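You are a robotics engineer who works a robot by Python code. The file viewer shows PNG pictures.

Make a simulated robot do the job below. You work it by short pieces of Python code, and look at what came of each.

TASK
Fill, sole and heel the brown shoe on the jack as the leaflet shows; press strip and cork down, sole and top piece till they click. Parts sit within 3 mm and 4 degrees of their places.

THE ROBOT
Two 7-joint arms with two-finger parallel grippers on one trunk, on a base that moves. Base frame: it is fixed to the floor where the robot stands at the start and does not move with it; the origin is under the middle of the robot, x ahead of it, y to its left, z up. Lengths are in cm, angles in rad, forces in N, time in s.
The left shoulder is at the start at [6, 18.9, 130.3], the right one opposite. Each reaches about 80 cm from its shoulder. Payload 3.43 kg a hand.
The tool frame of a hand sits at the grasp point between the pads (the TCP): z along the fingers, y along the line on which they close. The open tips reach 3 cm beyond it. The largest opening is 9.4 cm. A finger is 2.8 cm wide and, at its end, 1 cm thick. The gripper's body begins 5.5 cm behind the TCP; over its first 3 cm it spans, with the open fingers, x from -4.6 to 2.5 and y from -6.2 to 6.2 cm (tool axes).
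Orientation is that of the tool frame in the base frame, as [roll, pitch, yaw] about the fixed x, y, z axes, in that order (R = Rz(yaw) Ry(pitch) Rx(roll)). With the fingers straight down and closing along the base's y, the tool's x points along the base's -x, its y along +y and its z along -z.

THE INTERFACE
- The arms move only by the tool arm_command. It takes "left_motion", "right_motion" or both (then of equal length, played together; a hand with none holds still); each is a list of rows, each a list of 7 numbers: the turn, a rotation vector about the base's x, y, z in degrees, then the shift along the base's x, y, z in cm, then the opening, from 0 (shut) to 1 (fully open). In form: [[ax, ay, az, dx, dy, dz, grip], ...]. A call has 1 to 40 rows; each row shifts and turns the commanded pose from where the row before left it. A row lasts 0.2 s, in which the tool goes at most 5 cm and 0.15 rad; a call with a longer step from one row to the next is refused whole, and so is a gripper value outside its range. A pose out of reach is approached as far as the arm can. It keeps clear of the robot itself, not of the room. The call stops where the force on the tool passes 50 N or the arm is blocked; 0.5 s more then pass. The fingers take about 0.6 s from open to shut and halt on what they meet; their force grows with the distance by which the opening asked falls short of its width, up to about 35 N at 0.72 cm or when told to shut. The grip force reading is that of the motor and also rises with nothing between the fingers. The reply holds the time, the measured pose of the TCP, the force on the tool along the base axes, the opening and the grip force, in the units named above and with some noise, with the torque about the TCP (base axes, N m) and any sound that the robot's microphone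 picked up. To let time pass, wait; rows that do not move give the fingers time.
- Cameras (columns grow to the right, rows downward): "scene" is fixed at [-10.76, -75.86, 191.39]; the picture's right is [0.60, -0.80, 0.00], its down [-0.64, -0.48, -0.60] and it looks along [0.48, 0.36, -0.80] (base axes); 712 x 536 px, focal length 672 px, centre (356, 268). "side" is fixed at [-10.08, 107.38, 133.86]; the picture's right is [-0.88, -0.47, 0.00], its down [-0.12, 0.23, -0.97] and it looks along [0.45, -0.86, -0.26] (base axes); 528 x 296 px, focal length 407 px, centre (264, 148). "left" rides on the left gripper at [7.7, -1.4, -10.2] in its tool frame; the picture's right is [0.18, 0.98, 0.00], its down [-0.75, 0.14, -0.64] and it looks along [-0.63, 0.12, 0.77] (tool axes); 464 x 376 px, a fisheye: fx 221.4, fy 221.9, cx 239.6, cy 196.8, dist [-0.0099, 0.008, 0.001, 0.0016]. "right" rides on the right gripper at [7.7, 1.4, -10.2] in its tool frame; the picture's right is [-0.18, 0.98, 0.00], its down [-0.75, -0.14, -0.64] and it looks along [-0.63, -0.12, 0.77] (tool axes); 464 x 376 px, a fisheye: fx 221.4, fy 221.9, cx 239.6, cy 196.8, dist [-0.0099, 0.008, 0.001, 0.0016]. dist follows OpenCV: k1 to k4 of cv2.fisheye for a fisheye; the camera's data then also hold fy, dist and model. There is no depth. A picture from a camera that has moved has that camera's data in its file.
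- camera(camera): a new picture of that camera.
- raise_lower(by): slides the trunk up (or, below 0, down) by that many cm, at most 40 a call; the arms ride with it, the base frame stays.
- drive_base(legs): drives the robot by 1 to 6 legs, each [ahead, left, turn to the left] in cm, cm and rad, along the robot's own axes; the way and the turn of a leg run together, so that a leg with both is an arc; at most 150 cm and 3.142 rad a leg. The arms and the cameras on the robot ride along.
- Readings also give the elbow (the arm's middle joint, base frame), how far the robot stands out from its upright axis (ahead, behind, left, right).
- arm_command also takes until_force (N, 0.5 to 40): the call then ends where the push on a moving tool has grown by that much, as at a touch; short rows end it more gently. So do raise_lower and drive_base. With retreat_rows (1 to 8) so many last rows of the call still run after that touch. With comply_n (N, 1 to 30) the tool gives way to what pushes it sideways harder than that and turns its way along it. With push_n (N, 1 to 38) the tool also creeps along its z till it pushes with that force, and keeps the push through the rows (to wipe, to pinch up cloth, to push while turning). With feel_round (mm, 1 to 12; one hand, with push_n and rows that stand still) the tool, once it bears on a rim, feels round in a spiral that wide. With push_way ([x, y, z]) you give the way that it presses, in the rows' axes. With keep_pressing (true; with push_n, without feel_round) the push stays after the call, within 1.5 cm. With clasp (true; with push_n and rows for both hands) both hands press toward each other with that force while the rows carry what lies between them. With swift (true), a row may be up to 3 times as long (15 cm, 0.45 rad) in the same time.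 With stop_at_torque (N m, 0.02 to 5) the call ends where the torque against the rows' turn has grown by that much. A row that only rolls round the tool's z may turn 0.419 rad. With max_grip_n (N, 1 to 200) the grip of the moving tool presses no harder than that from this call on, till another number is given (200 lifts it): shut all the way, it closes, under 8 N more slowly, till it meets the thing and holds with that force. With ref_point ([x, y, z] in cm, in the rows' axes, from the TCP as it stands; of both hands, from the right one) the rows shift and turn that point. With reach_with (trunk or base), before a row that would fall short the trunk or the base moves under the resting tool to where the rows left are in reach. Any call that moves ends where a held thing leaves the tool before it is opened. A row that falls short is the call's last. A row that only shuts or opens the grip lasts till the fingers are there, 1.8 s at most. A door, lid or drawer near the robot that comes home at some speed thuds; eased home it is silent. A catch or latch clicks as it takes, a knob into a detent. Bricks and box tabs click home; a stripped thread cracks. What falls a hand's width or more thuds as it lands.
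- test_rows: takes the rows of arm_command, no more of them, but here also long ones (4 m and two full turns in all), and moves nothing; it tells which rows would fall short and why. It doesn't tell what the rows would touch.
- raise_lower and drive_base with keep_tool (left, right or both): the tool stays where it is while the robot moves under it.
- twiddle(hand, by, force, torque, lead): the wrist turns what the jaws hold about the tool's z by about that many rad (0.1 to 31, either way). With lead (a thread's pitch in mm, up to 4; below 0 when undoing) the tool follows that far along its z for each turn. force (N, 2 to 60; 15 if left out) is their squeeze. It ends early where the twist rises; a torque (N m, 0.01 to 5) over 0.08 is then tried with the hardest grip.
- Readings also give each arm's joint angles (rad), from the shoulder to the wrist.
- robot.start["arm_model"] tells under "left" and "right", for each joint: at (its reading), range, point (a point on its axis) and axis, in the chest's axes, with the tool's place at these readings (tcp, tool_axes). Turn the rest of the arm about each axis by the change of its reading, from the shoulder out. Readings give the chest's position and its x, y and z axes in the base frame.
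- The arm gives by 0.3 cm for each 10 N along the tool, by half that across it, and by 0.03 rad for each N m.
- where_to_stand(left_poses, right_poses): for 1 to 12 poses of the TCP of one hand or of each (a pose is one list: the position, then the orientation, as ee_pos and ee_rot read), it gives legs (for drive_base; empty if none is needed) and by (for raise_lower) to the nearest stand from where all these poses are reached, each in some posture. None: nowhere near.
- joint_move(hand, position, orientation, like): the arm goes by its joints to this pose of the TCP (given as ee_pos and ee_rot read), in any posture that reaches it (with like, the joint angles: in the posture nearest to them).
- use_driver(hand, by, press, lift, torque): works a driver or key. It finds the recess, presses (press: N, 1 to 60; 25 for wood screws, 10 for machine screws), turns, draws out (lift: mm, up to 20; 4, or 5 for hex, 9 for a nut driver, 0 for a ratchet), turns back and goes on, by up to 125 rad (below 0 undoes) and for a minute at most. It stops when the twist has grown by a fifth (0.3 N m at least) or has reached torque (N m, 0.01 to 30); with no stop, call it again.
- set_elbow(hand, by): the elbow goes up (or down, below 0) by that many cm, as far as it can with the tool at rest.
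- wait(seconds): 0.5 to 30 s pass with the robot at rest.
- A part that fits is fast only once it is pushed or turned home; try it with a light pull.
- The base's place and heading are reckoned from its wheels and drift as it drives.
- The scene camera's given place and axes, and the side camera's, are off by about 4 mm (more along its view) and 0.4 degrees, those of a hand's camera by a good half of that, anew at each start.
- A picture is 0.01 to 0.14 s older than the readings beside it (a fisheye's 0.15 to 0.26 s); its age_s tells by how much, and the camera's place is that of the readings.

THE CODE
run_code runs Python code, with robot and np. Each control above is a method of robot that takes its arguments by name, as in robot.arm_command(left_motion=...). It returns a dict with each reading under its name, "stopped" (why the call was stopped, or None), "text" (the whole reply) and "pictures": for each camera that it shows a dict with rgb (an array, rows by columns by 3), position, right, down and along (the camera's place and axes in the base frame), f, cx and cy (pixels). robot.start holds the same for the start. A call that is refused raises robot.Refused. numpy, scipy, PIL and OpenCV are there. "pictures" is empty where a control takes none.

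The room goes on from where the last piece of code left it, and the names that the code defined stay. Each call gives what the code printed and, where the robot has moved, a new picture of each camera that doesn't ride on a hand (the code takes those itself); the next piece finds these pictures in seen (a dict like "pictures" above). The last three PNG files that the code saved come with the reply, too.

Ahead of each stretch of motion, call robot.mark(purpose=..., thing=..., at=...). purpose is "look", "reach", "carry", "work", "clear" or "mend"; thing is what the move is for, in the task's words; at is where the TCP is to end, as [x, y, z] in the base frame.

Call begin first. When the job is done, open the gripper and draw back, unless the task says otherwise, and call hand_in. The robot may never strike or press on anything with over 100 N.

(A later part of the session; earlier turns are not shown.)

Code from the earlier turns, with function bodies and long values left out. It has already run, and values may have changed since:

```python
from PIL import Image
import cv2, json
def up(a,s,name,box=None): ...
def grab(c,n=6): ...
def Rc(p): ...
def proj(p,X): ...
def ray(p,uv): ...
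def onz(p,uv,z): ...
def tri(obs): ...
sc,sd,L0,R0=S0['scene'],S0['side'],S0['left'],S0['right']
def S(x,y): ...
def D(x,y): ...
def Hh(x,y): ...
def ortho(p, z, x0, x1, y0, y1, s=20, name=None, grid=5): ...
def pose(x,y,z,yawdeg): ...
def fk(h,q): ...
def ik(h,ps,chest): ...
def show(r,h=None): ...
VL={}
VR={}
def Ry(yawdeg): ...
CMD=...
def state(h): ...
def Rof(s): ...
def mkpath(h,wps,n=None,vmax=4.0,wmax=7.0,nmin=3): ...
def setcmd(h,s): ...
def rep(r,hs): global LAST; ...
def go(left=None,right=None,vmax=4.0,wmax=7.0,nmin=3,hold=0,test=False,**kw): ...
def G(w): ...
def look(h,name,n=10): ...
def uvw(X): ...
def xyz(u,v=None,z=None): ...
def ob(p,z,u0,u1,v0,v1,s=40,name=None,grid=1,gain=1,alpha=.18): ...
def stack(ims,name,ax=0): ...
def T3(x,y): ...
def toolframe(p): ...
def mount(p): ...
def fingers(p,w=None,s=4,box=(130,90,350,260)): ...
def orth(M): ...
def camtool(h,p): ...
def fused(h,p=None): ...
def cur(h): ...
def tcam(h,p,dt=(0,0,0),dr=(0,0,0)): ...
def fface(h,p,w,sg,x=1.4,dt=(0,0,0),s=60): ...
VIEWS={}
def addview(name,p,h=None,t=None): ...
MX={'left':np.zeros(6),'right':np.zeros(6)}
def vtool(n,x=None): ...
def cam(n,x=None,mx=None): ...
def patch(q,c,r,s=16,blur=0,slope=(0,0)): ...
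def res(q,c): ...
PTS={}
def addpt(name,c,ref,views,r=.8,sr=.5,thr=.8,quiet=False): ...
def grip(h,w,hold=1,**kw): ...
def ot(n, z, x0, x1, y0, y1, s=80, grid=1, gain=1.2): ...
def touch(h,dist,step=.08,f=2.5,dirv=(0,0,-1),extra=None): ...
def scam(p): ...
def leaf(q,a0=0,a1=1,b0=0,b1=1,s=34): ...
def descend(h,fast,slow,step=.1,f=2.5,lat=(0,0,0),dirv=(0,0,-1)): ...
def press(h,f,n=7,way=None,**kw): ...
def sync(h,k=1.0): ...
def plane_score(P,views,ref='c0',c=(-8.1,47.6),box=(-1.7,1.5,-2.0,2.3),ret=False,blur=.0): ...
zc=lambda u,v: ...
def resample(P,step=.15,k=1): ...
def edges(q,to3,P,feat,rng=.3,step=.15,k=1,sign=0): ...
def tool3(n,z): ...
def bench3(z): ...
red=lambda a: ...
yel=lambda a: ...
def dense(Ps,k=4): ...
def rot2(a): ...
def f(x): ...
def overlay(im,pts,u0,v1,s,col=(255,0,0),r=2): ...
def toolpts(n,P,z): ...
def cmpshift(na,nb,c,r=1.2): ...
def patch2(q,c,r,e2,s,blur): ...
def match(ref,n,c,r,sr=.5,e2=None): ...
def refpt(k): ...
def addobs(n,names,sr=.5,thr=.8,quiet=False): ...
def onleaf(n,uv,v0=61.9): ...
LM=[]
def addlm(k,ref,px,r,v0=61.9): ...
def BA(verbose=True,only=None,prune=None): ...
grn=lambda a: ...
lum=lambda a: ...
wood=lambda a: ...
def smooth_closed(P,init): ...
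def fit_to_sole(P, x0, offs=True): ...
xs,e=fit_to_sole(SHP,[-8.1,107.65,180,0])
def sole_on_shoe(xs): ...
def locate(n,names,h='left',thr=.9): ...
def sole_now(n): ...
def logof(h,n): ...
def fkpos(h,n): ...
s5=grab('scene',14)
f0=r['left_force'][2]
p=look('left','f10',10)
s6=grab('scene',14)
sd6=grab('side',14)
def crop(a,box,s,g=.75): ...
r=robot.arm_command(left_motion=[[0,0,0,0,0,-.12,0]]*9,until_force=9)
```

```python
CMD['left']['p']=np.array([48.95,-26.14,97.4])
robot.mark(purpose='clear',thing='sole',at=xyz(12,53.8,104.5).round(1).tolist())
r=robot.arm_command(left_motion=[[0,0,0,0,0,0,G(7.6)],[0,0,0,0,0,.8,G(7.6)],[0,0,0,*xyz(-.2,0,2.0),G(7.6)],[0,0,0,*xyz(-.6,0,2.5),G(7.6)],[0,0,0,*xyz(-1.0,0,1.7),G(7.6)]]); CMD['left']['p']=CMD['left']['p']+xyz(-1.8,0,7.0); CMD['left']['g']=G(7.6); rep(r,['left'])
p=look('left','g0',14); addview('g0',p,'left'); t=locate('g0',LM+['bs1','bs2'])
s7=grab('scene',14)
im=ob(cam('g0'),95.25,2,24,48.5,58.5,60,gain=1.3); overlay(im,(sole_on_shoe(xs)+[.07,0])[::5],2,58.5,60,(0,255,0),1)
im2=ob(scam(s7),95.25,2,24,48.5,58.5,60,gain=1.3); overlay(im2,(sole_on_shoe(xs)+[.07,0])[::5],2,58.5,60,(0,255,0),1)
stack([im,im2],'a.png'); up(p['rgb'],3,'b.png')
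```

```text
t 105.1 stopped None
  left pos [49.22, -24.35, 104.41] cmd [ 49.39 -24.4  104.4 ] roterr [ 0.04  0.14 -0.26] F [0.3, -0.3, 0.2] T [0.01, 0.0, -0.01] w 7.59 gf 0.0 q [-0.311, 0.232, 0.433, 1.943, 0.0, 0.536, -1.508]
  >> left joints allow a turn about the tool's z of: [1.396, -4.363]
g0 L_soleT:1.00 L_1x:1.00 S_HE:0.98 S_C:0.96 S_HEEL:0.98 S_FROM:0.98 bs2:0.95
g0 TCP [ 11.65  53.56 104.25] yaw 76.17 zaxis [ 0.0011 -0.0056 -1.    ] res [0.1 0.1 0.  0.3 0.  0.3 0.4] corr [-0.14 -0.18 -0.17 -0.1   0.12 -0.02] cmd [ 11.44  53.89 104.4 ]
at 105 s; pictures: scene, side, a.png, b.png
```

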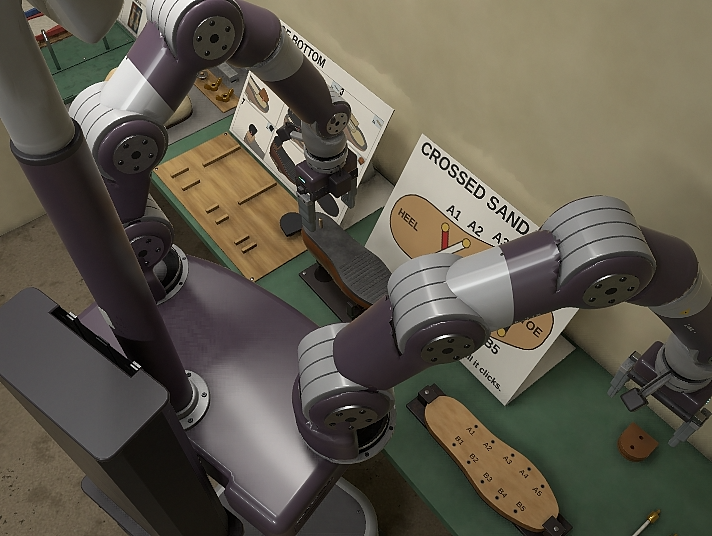

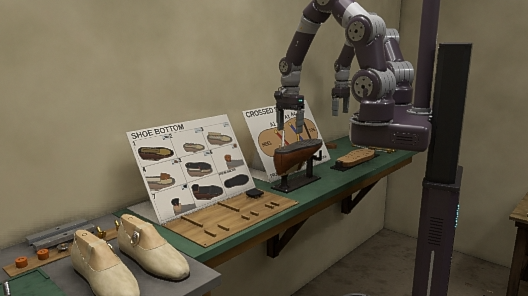

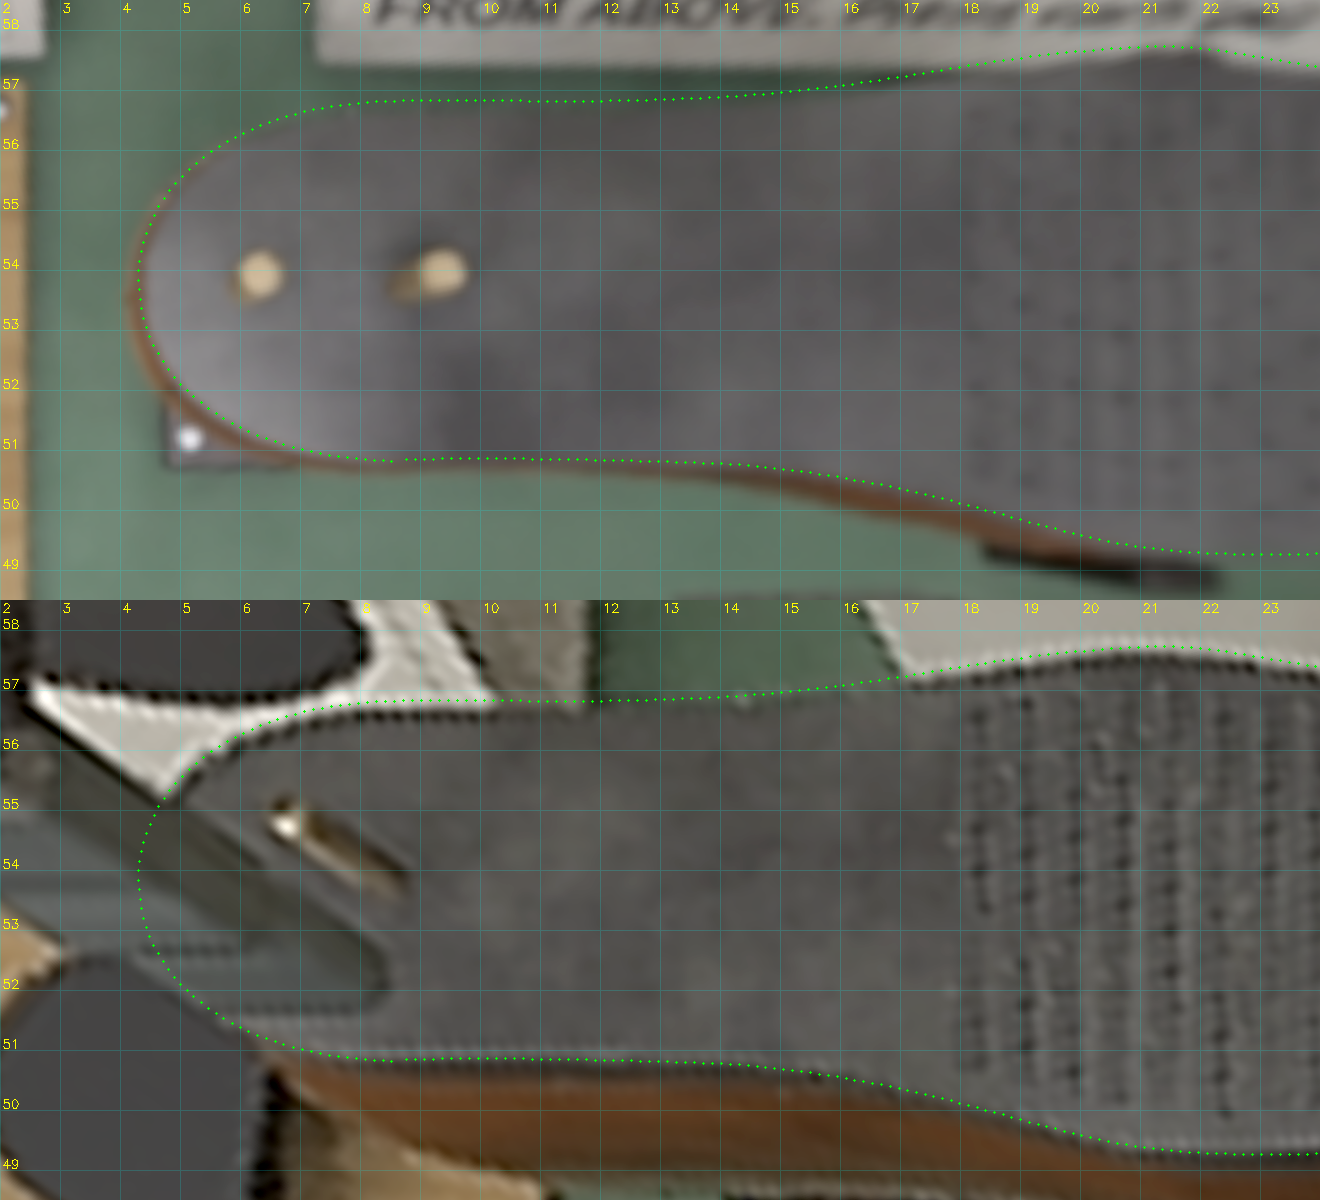

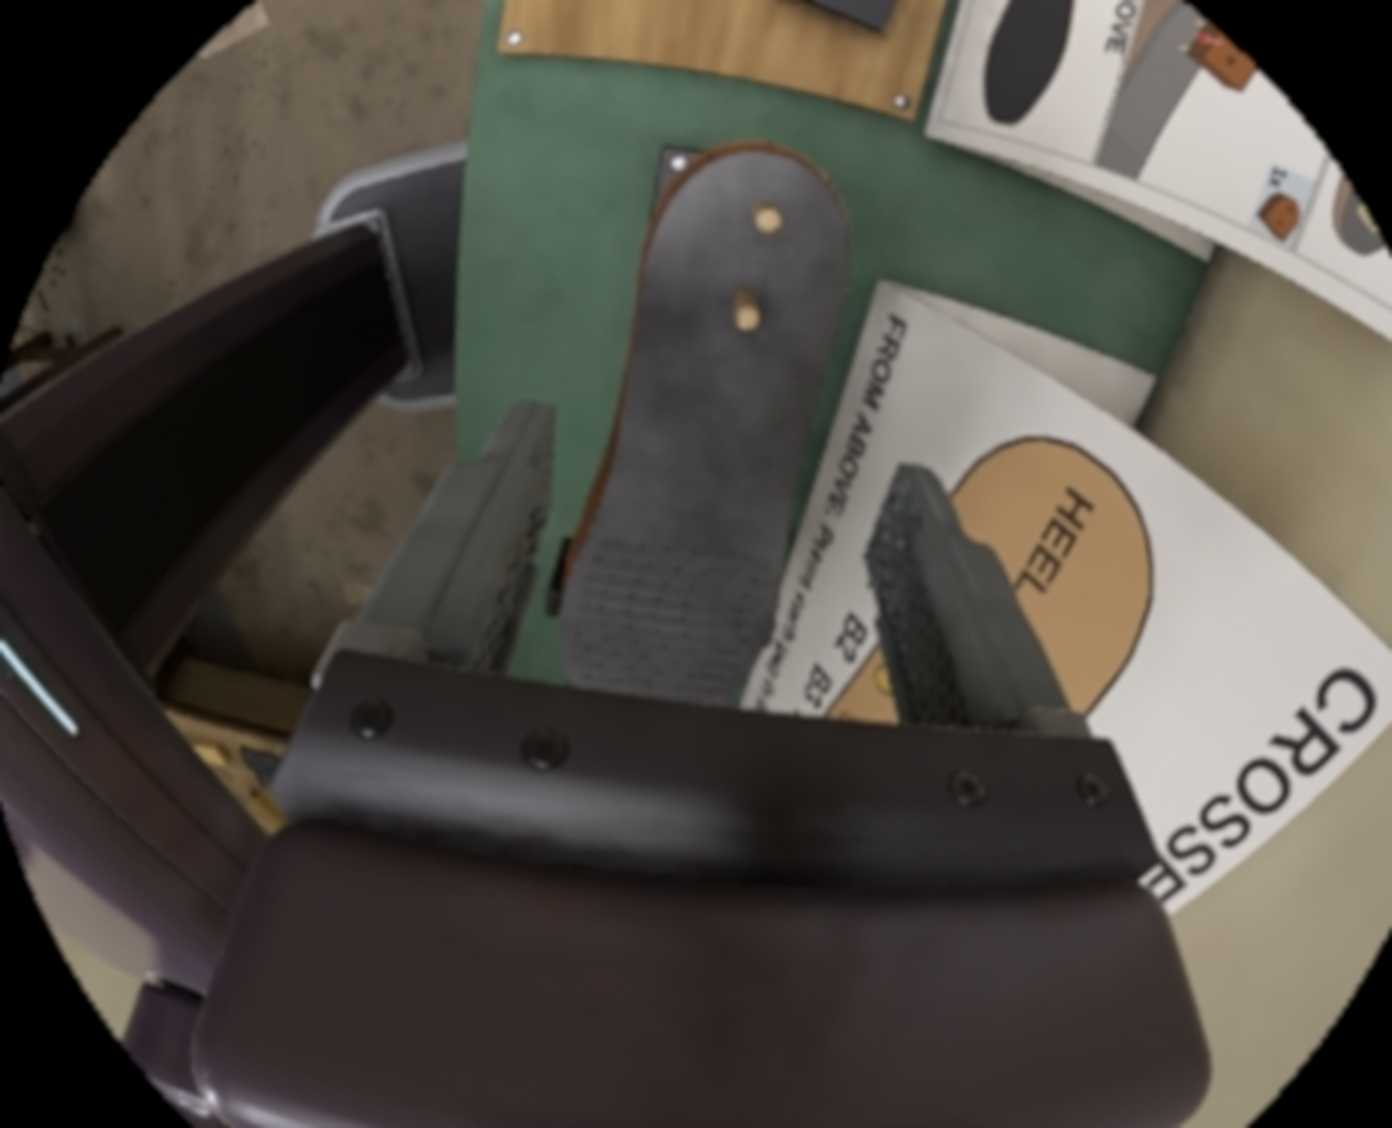

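```python
for n in ('f6','f7','f8','f9','f10','g0'): addobs(n,['js1','bs1','L_heel'],sr=.5,thr=.8)
hb=uvw(onz(cam('rh0'),Hh(585,314),82.2)); addpt('hole1',hb,'rh0',['sc','re','rd'],r=.6,thr=.6,sr=1.0)
hb=uvw(onz(cam('rh0'),Hh(593,354),82.2)); addpt('hole2',hb,'rh0',['sc','re','rd'],r=.6,thr=.6,sr=1.0)
for k,px in (('cord1',(406,236)),('cord2',(342,237))):
    addpt(k,uvw(onz(cam('rh0'),Hh(*px),80.7)),'rh0',['sc','re','rd'],r=1.2,thr=.6,sr=1.0)
addlm('S_B5','re',(490*1.2,352*1.2),1.6,61.6); addlm('S_TOE','rh0',(1100*1.2,338*1.2),1.8,61.6); addlm('S_clicks','rh0',(975*1.2,138*1.2),1.3,61.6); addlm('S_peg5','re',(484*1.2,391*1.2),1.3,61.6)
for n in ('sc','re','rd','rh0'): addobs(n,['S_B5','S_TOE','S_clicks','S_peg5'],sr=.8,thr=.85)
BA(False,prune=1.5); BA(only=['rh0','g0'])
print('wall',[uvw(onz(cam('rh0'),Hh(*px),80.2)).round(1) for px in ((480,447),(600,435),(760,420))])
stack([ob(cam(n),82.2,65,78,67,82,45,gain=1.3) for n in ('rh0','sc')],'a.png',1)
stack([ob(cam(n),82.2,-11,0,51,61,45,gain=1.5) for n in ('f5','sc','k1')],'b.png',1)
```

```text
f6
f7
f8
f9
f10
g0 js1:0.97
hole1 sc:0.98 re:0.96 rd:0.94
hole2 sc:0.98 re:0.96 rd:0.95
cord1 sc:0.89 re:0.88 rd:0.91
cord2 sc:0.04X re:0.93 rd:0.94
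sc S_B5:0.95 S_clicks:0.95 S_peg5:0.98
re
rd S_B5:0.94 S_peg5:0.97
rh0
mount {'left': [-0.05, -0.06, -0.0, -0.16, -0.03, 0.06], 'right': [-0.24, 0.03, 0.05, -0.06, -0.33, 0.12]} [0.02 0.02 0.08 0.05 0.04 0.05 0.08 0.07 0.11 0.09 0.11 0.08]
{'rh0': (0.05, 5, [-0.0, -0.02, -0.01, -0.01, -0.0, -0.01]), 'g0': (0.15, 8, [-0.03, -0.12, -0.14, -0.07, 0.03, -0.03])}
  js1 [ 6.01 50.63 80.83] +- 0.09 n 9 max (0.5, 'c3')
  bs2 [ 0.45 60.31 80.6 ] +- 0.12 n 9 max (0.6, 'f5')
  L_soleT [-0.91 64.1  84.58] +- 0.09 n 21 max (0.2, 't7')
  L_1x [-0.44 70.45 95.53] +- 0.09 n 16 max (0.2, 't7')
  S_HE [14.6  68.93 93.28] +- 0.08 n 28 max (0.2, 't7')
  S_C [ 12.59  75.67 104.92] +- 0.09 n 5 max (0.2, 'g0')
  S_HEEL [16.15 68.92 93.27] +- 0.08 n 27 max (0.3, 'd')
  S_FROM [12.6  62.62 82.31] +- 0.1 n 17 max (0.2, 'rd')
  hole1 [70.92 72.05 82.08] +- 0.2 n 4 max (0.2, 'sc')
  hole2 [70.82 74.6  82.09] +- 0.2 n 4 max (0.2, 'rd')
  cord1 [80.33 65.88 80.88] +- 0.2 n 4 max (0.1, 'sc')
  cord2 [84.34 64.93 80.78] +- 0.27 n 3 max (0.1, 'rd')
  S_clicks [47.48 61.99 82.06] +- 0.18 n 2 max (0.0, 'sc')
wall [array([79.8, 81.4, 80.2]), array([71.3, 81.6, 80.2]), array([60.3, 81.6, 80.2])]
at 105 s; pictures: a.png, b.png
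```

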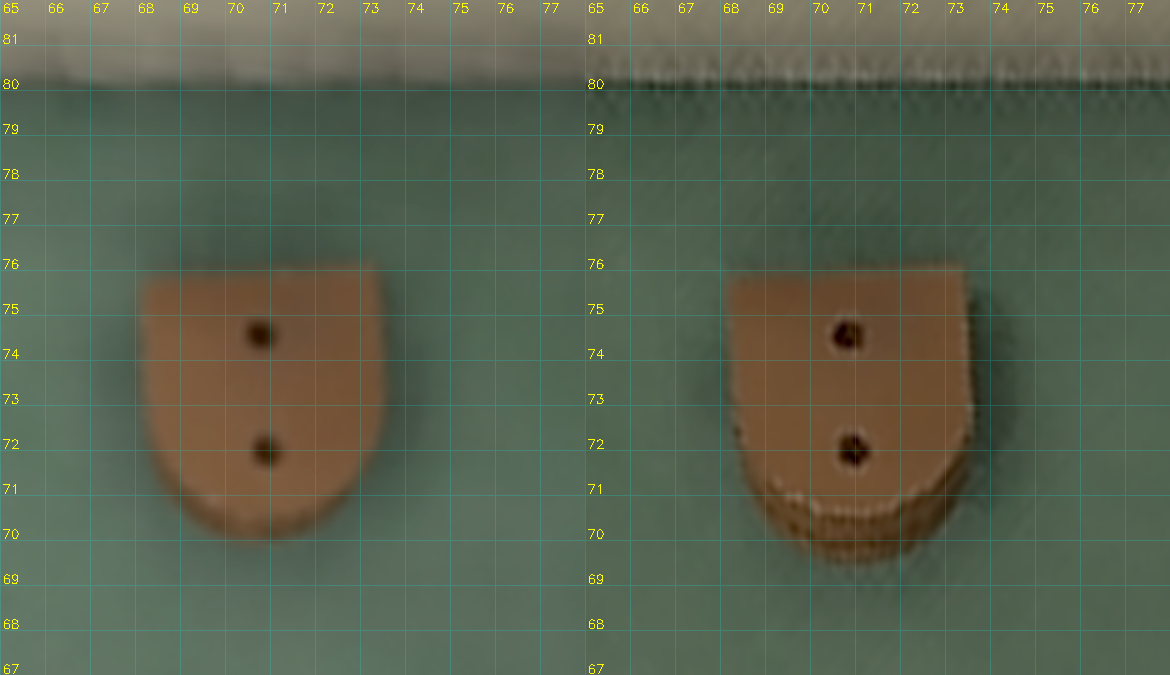

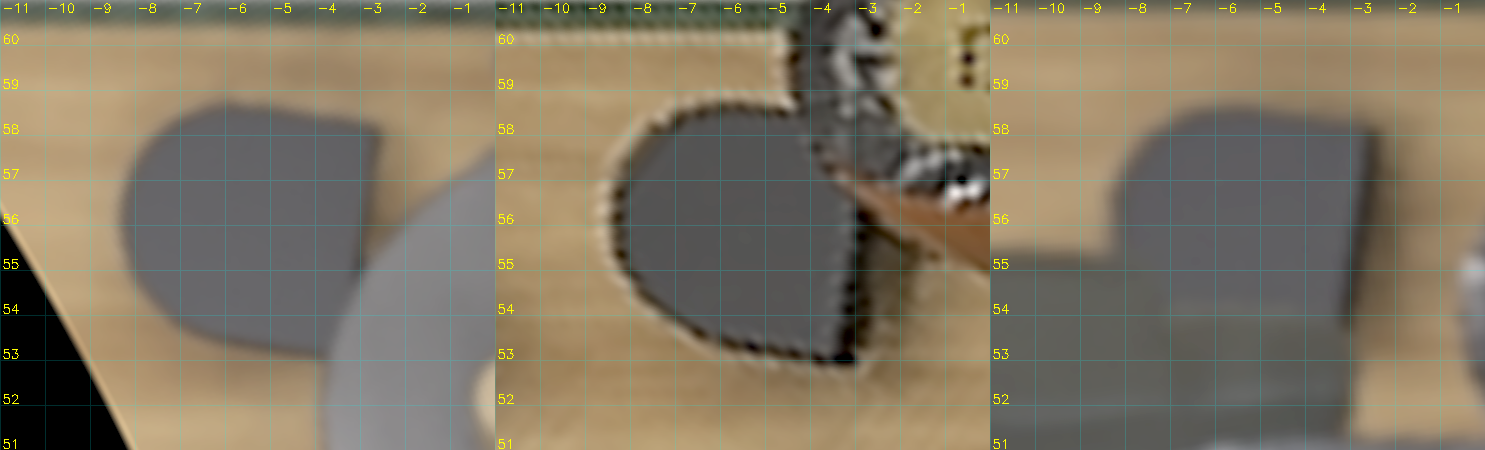

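```python
robot.mark(purpose='reach',thing='heel block',at=xyz(70.87,73.3,83.7).round(1).tolist())
Lw=[dict(p=xyz(0,54.5,104.5),yaw=72),dict(p=xyz(-15,56,100.5),yaw=66.5,g=G(7.0))]
Rw=[dict(p=xyz(70.6,72.3,96),yaw=168.7,g=G(7.6)),dict(p=xyz(70.87,73.2,89.5),yaw=168.5)]
r=go(Lw,Rw,vmax=3.5)
p=look('left','p0',14); addview('p0',p,'left')
p=look('right','h1',14); addview('rh1',p,'right')
up(VR['h1']['rgb'],3,'a.png'); up(VL['p0']['rgb'],3,'b.png')
```

```text
t 107.3 stopped None
  left pos [58.0, 0.59, 100.49] cmd [ 57.97   0.7  100.5 ] roterr [-0.17  0.18 -0.04] F [0.2, -0.9, -0.8] T [-0.01, 0.0, -0.03] w 7.09 gf 0.1 q [0.356, 0.588, 0.356, 1.545, 0.005, 0.656, -2.349]
  right pos [53.49, -86.86, 89.5] cmd [ 53.43 -86.75  89.5 ] roterr [-0.07  0.42  0.01] F [0.0, 0.1, -0.4] T [0.01, 0.05, 0.0] w 7.71 gf 0.1 q [0.778, 1.068, 0.222, 1.19, -0.007, 0.665, -0.565]
  >> left joints allow a turn about the tool's z of: [0.524, -5.236]
  >> right joints allow a turn about the tool's z of: [3.491, -2.443]
at 107 s; pictures: scene, side, a.png, b.png
```

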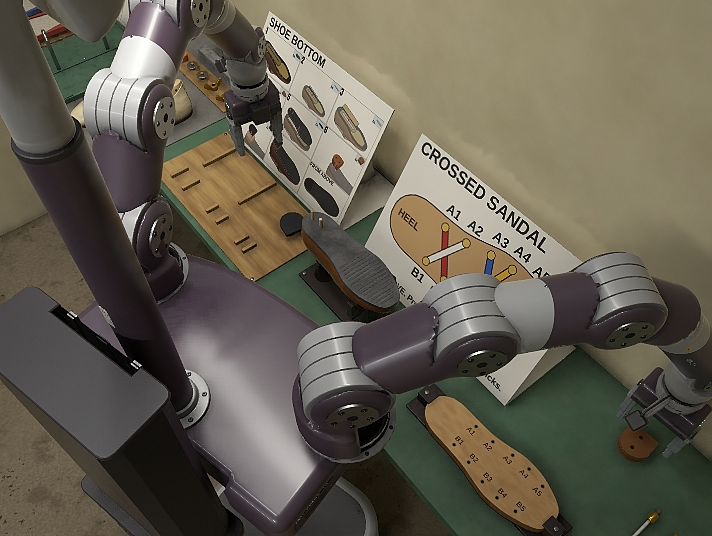

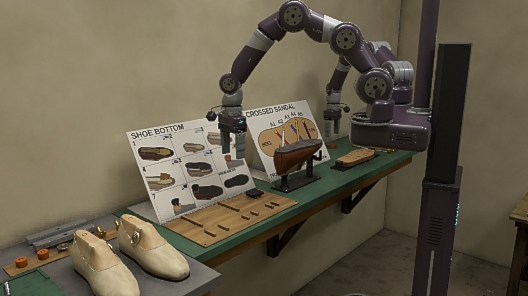

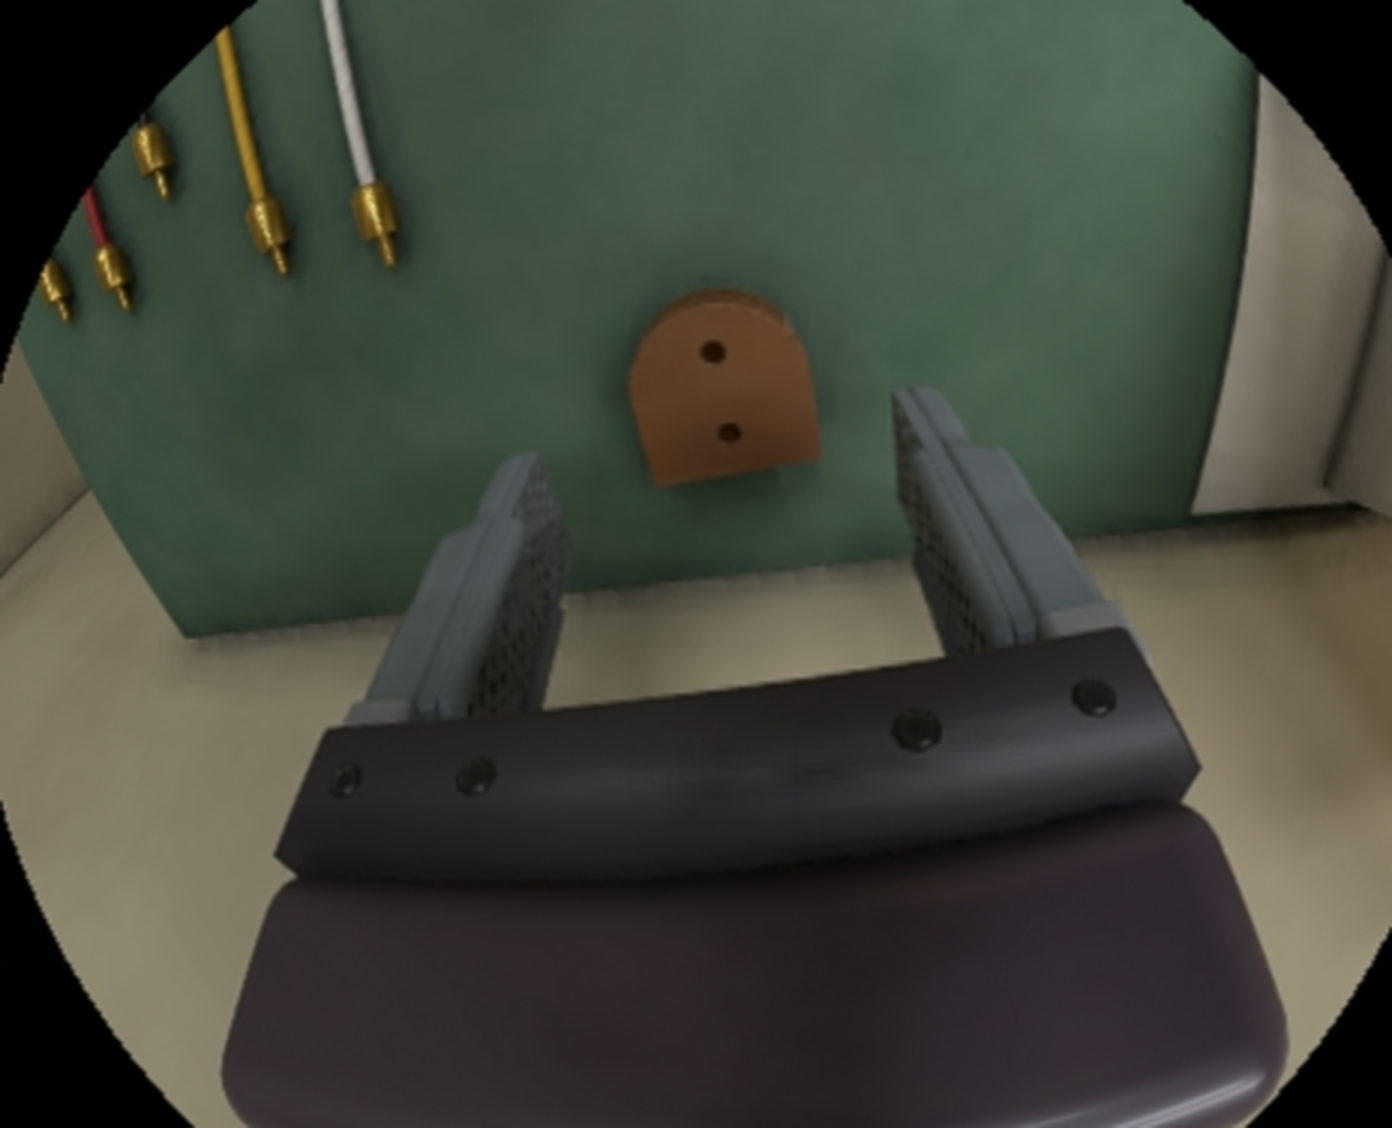

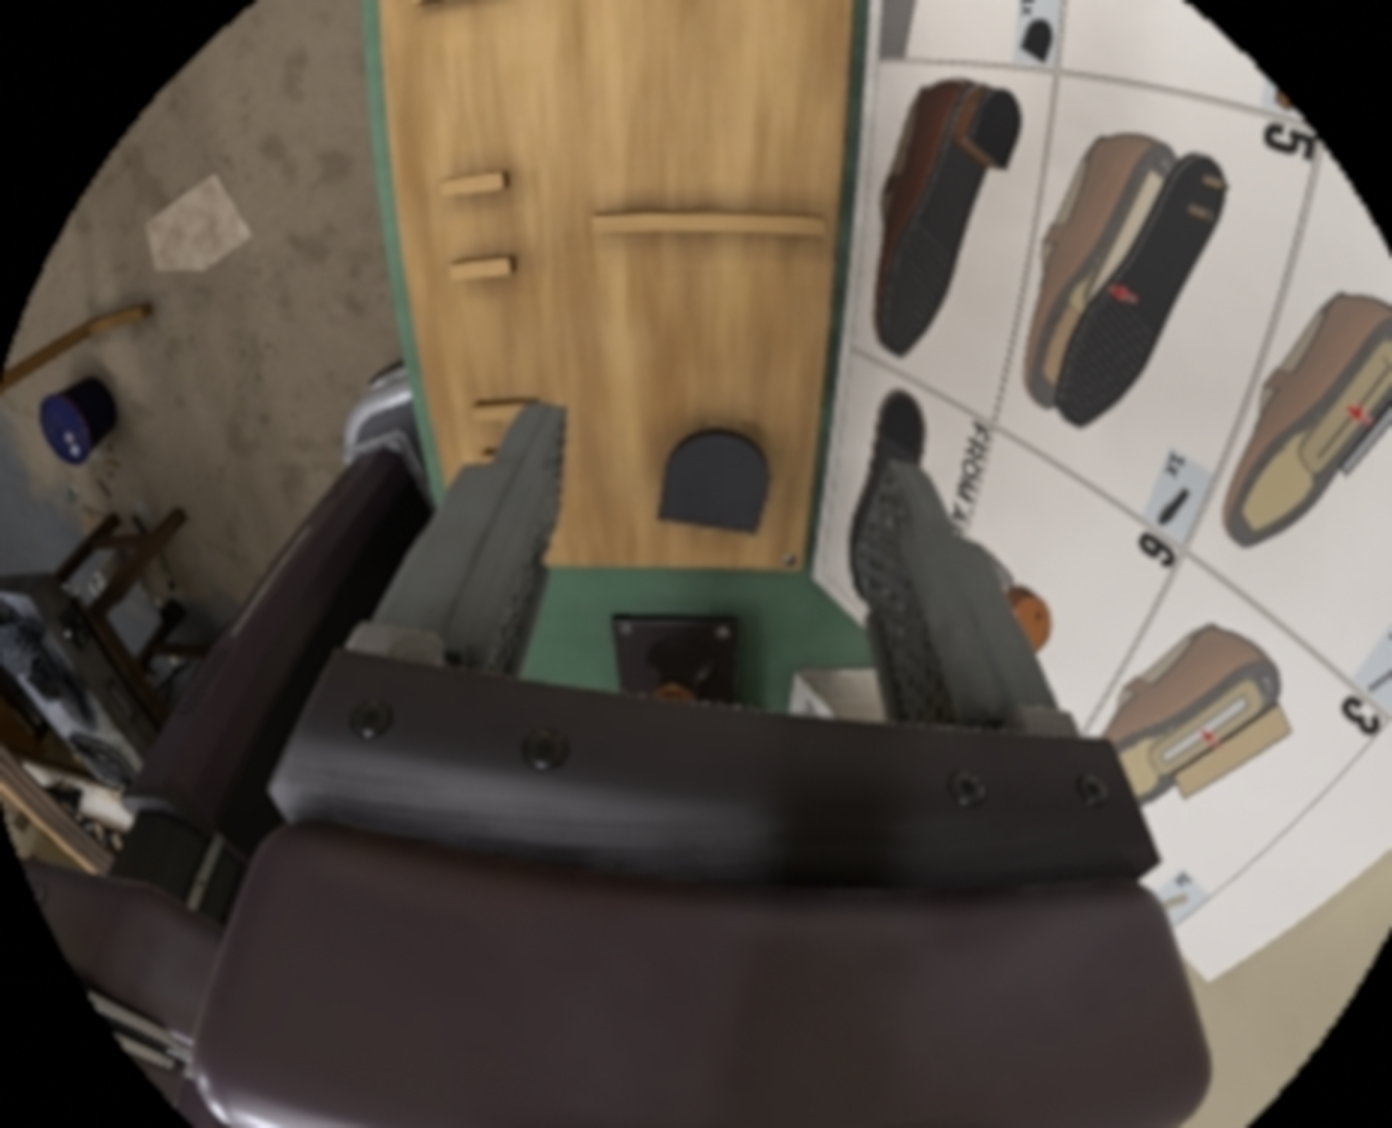

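```python
addobs('rh1',['hole1','hole2','cord1','cord2'],sr=.5,thr=.7)
addobs('p0',LM+['bs2','js1','srail2'],sr=.5,thr=.85)
s8=grab('scene',16); SC0=VIEWS['sc']['p']['rgb']
VIEWS['sc']['p']=dict(VIEWS['sc']['p']); VIEWS['sc']['p']['rgb']=s8['rgb']
addpt('P1',uvw(onz(cam('g0'),T3(767,219),97.85)),'g0',['sc'],r=.45,thr=.5,sr=.4)
addpt('P2',uvw(onz(cam('g0'),T3(747,317),97.85)),'g0',['sc'],r=.45,thr=.5,sr=.4)
VIEWS['sc']['p']['rgb']=SC0
BA(only=['rh1']); print(PTS['P1'],PTS['P2'])
t,R=vtool('rh1'); print(uvw(t),cur('right'))
def fface2(h,p,w,sg,s=90):
    ys=np.arange(-.8,2.2,1/s); zs=np.arange(3.8,-1.5,-1/s); Ym,Zm=np.meshgrid(ys,zs)
    uv=proj(tcam(h,p,MX[h][:3],MX[h][3:]),np.stack([np.full_like(Ym,1.4),sg*(w/2+Ym),Zm],-1)).astype(np.float32)
    im=cv2.remap(p['rgb'],uv[...,0],uv[...,1],cv2.INTER_CUBIC); im=np.ascontiguousarray((255*(im/255.)**.6).astype(np.uint8)); ov=im.copy()
    for y in (0,1): c=int((y+.8)*s); cv2.line(ov,(c,0),(c,im.shape[0]),(255,0,0),1)
    for z in (3,0): c=int((3.8-z)*s); cv2.line(ov,(0,c),(im.shape[1],c),(255,0,0),1)
    return cv2.addWeighted(im,.6,ov,.4,0)
stack([np.concatenate([fface2(h,p,w,sg) for h,p,w in (('right',VR['h0'],9.4),('right',VR['h1'],7.71),('left',VL['p0'],7.09),('left',VL['s2'],2.2))],1) for sg in (1,-1)],'a.png')
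stack([ot('rh1',t[2]-82.1,-5,6,-5,5,80)],'b.png')
im2=ob(scam(s8),95.25,2,32,47.5,58.5,46,gain=1.3); overlay(im2,(sole_on_shoe(xs)+[.07,0])[::5],2,58.5,46,(0,255,0),1); Image.fromarray(im2).save('c.png')
```

```text
rh1 hole1:0.98 hole2:0.96 cord1:0.94 cord2:0.93
p0 L_from:0.98 L_soleH:1.00 js1:0.93 srail2:0.91
P1 sc:0.43X
P2 sc:0.91
mount {'left': [-0.05, -0.07, -0.0, -0.19, -0.04, 0.06], 'right': [-0.3, -0.04, 0.09, -0.14, -0.28, 0.09]} [0.02 0.02 0.08 0.04 0.04 0.05 0.07 0.07 0.11 0.08 0.1  0.07]
{'rh1': (0.08, 4, [0.0, -0.06, 0.05, -0.02, 0.01, 0.0])}
  hole1 [70.9  72.08 81.96] +- 0.17 n 5 max (0.3, 'sc')
  hole2 [70.8  74.66 81.95] +- 0.18 n 5 max (0.2, 'rd')
  cord1 [80.34 65.95 80.69] +- 0.16 n 5 max (0.2, 'rh0')
  cord2 [84.31 64.97 80.65] +- 0.2 n 4 max (0.1, 'rh1')
[ 5.95378957 53.7060913  97.85      ] [ 8.58192179 53.75328256 97.81698871]
[70.89677096 73.3082185  89.6363919 ] [70.87 73.2  89.5 ]
at 107 s; pictures: a.png, b.png, c.png
```

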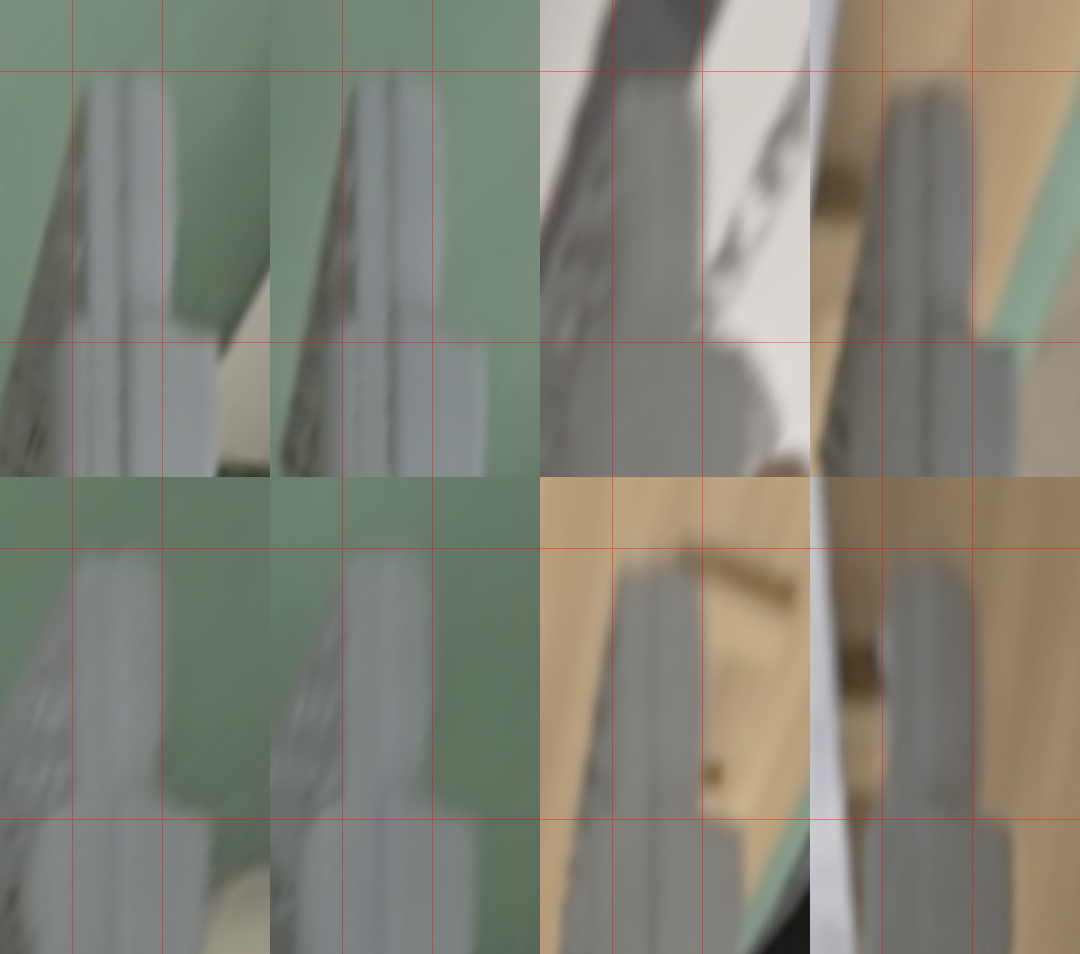

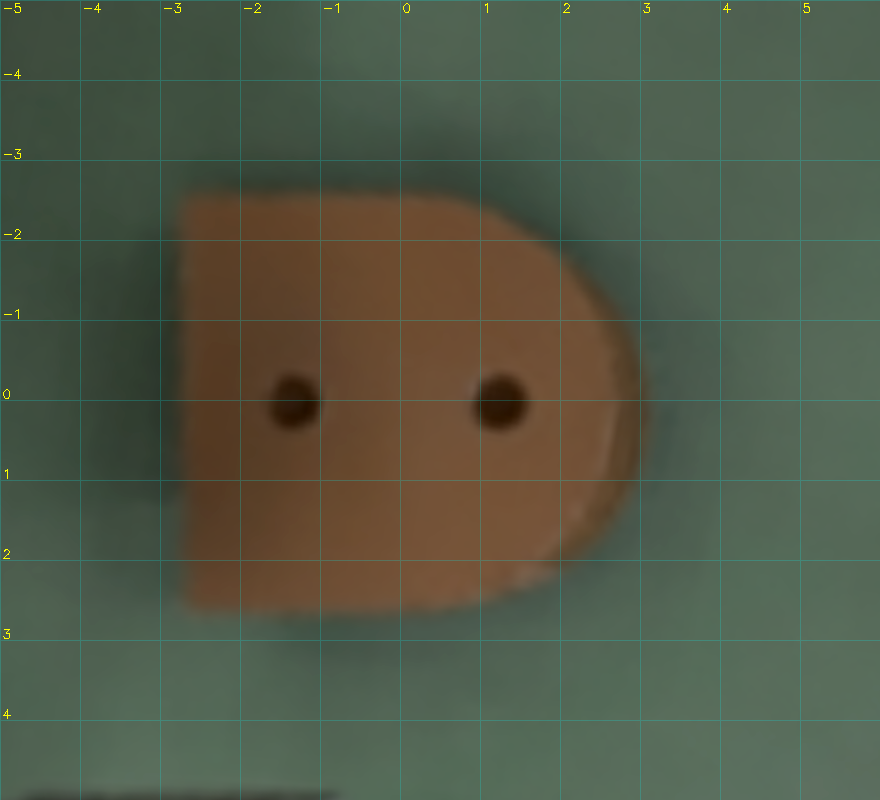

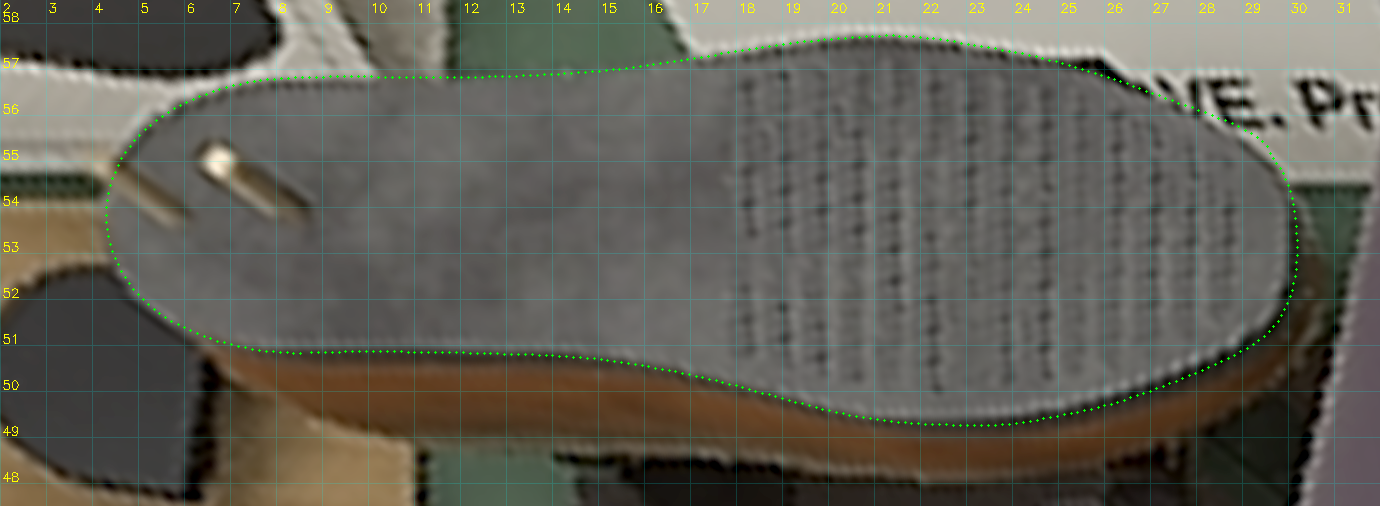

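```python
r=go(right=[dict(d=xyz(-.03,.3,-4.2),g=G(6.6)),dict(d=xyz(0,.03,-1.8))],vmax=1.6,until_force=5)
p=look('right','h2',14); addview('rh2',p,'right'); addobs('rh2',['hole1','hole2','cord1','cord2'],sr=.5,thr=.7)
if not r['stopped']:
    r=robot.arm_command(right_motion=[[0,0,0,0,0,0,0]],max_grip_n=35); CMD['right']['g']=0; rep(r,['right'])
p=look('right','h3',14); addview('rh3',p,'right'); addobs('rh3',['cord1','cord2'],sr=.5,thr=.7)
BA(only=['rh2','rh3']); t,R=vtool('rh3'); print(uvw(t),cur('right'))
stack([ot('rh2',vtool('rh2')[0][2]-PTS['hole1'][2],-5,6,-5,5,65),ot('rh3',t[2]-PTS['hole1'][2],-5,6,-5,5,65)],'a.png',1)
```

```text
t 110.1 stopped None
  right pos [53.84, -86.84, 83.39] cmd [ 53.75 -86.81  83.5 ] roterr [-0.25  0.4   0.12] F [-0.5, 0.0, -0.1] T [-0.03, 0.02, -0.02] w 6.57 gf 0.1 q [0.773, 1.241, 0.22, 1.063, -0.01, 0.616, -0.557]
  >> right joints allow a turn about the tool's z of: [3.491, -2.443]
rh2 hole1:0.98 hole2:0.95 cord1:0.87 cord2:0.85
t 111.2 stopped None
  right pos [53.84, -86.86, 83.37] cmd [ 53.75 -86.81  83.5 ] roterr [0.02 0.29 0.01] F [-0.3, 0.3, 0.5] T [-0.05, -0.02, -0.02] w 5.24 gf 35.6 q [0.775, 1.244, 0.218, 1.059, -0.007, 0.621, -0.562]
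  >> right joints allow a turn about the tool's z of: [3.491, -2.443]
rh3 cord1:0.86 cord2:0.84
mount {'left': [-0.05, -0.07, -0.0, -0.19, -0.04, 0.06], 'right': [-0.35, -0.07, 0.08, -0.17, -0.22, 0.09]} [0.02 0.02 0.08 0.04 0.04 0.05 0.07 0.06 0.11 0.07 0.09 0.07]
{'rh2': (0.09, 4, [0.02, -0.06, 0.1, -0.01, 0.01, -0.03]), 'rh3': (0.14, 2, [0.03, 0.03, -0.06, 0.02, -0.02, -0.01])}
  hole1 [70.91 72.09 81.89] +- 0.16 n 6 max (0.4, 'sc')
  hole2 [70.81 74.68 81.87] +- 0.16 n 6 max (0.2, 'sc')
  cord1 [80.35 65.95 80.64] +- 0.14 n 7 max (0.2, 'rh0')
  cord2 [84.33 64.98 80.62] +- 0.15 n 6 max (0.2, 'rh3')
[70.8055084  73.58802379 83.3250442 ] [70.84 73.53 83.5 ]
at 111 s; pictures: scene, side, a.png
```

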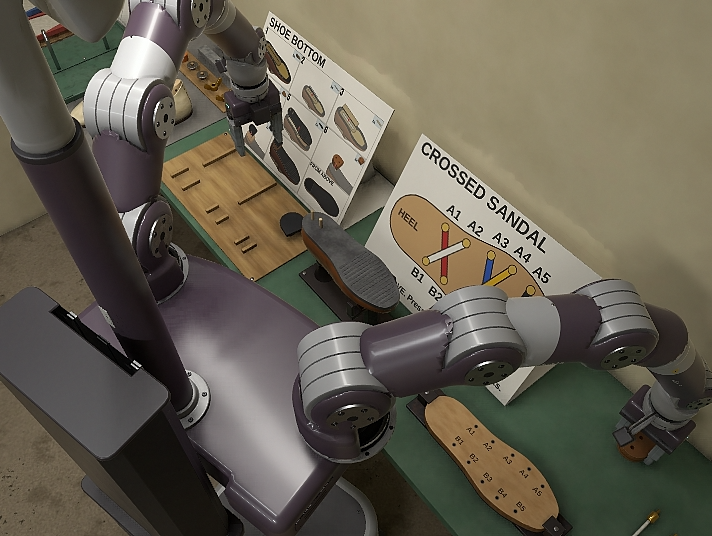

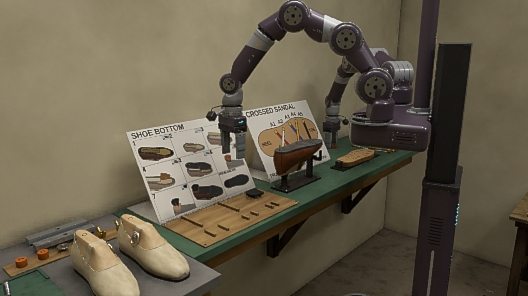

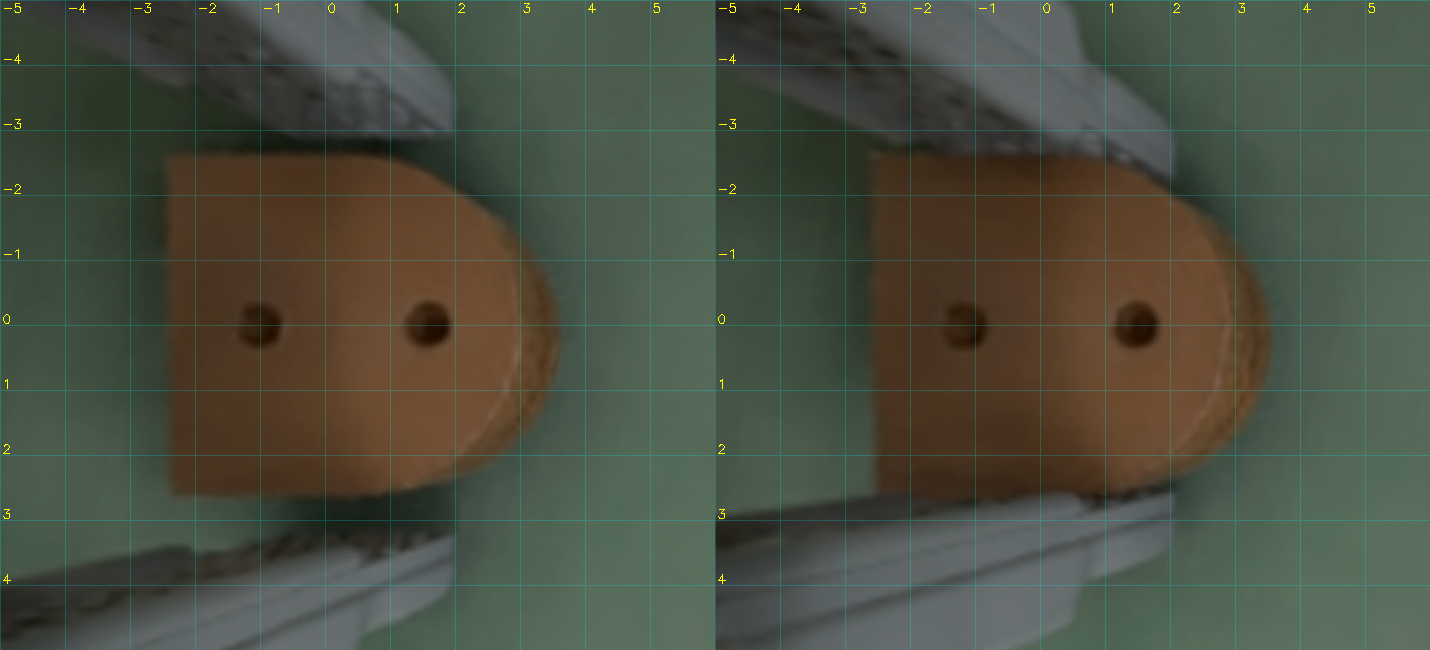

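```python
W=[dict(p=xyz(70.8,73.2,86.5)),dict(p=xyz(67,66,96),yaw=160),dict(p=xyz(55,58,103),yaw=138),dict(p=xyz(36,54.6,105),yaw=108),dict(p=xyz(22,53.8,105),yaw=85),dict(p=xyz(14.5,53.75,104.5),yaw=76)]
PP=go(right=W,test=True,vmax=3.8,wmax=6)
for s in PP['right'][1][::3]:
    q=uvw(s[:3]); print(q.round(1),round(s[3]),'leaflet gap',round(61.6+.58*(q[2]-3.4-80.3)-q[1],1))
```

```text
21 rows every row is in reach
[70.8 73.5 83.5] 169 leaflet gap -12.0
[70.1 71.3 90.3] 167 leaflet gap -5.9
[65.1 64.1 97.9] 156 leaflet gap 5.7
[ 55.9  58.3 102.8] 140 leaflet gap 14.4
[ 45.   56.  104.5] 122 leaflet gap 17.7
[ 33.4  54.3 105. ] 104 leaflet gap 19.7
[ 21.9  53.8 105. ] 85 leaflet gap 20.2
[ 14.5  53.7 104.5] 76 leaflet gap 19.9
at 111 s; pictures: scene, side
```

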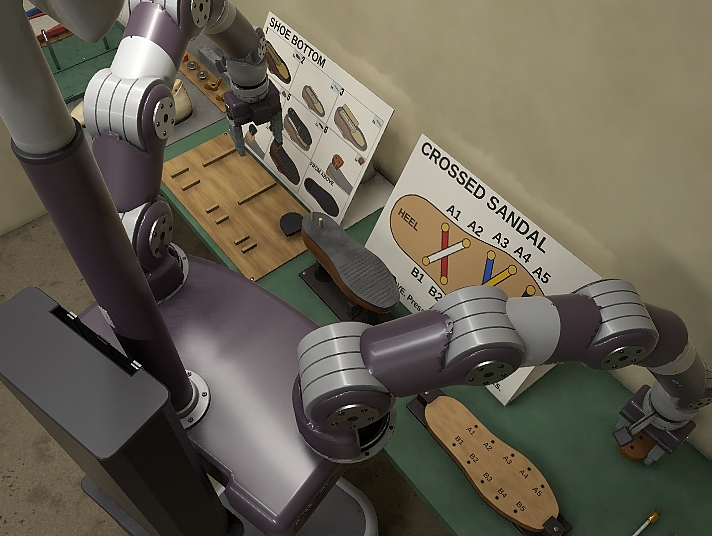

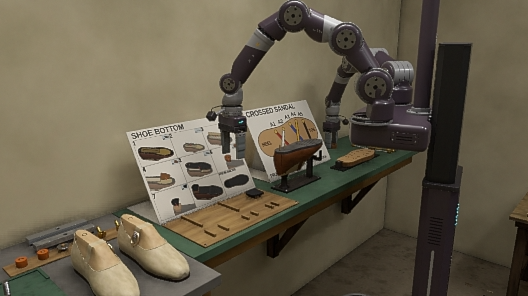

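```python
robot.mark(purpose='carry',thing='heel block onto the pegs of the sole',at=xyz(7.5,53.75,98.6).round(1).tolist())
r=go(right=W,vmax=3.8,wmax=6)
p=look('right','h4',14); addview('rh4',p,'right')
r=go(right=[dict(p=xyz(12.2,53.75,102.3))],vmax=1.2)
p=look('right','h5',14); addview('rh5',p,'right')
up(VR['h4']['rgb'],3,'a.png'); up(VR['h5']['rgb'],3,'b.png')
```

```text
t 116.4 stopped None
  right pos [48.44, -27.09, 104.68] cmd [ 48.5  -27.33 104.5 ] roterr [0.3  0.26 0.15] F [0.0, -1.0, -0.8] T [0.0, -0.01, 0.0] w 5.24 gf 35.0 q [-0.679, 0.426, 0.332, 1.723, 0.012, 0.663, 2.489]
  >> right joints allow a turn about the tool's z of: [0.524, -5.411]
t 117.7 stopped None
  right pos [49.3, -25.05, 102.27] cmd [ 49.07 -25.1  102.3 ] roterr [0.24 0.27 0.15] F [-0.1, -0.4, -0.5] T [0.01, 0.02, 0.02] w 5.24 gf 34.9 q [-0.707, 0.518, 0.332, 1.644, 0.012, 0.648, 2.517]
  >> right joints allow a turn about the tool's z of: [0.349, -5.411]
at 118 s; pictures: scene, side, a.png, b.png
```

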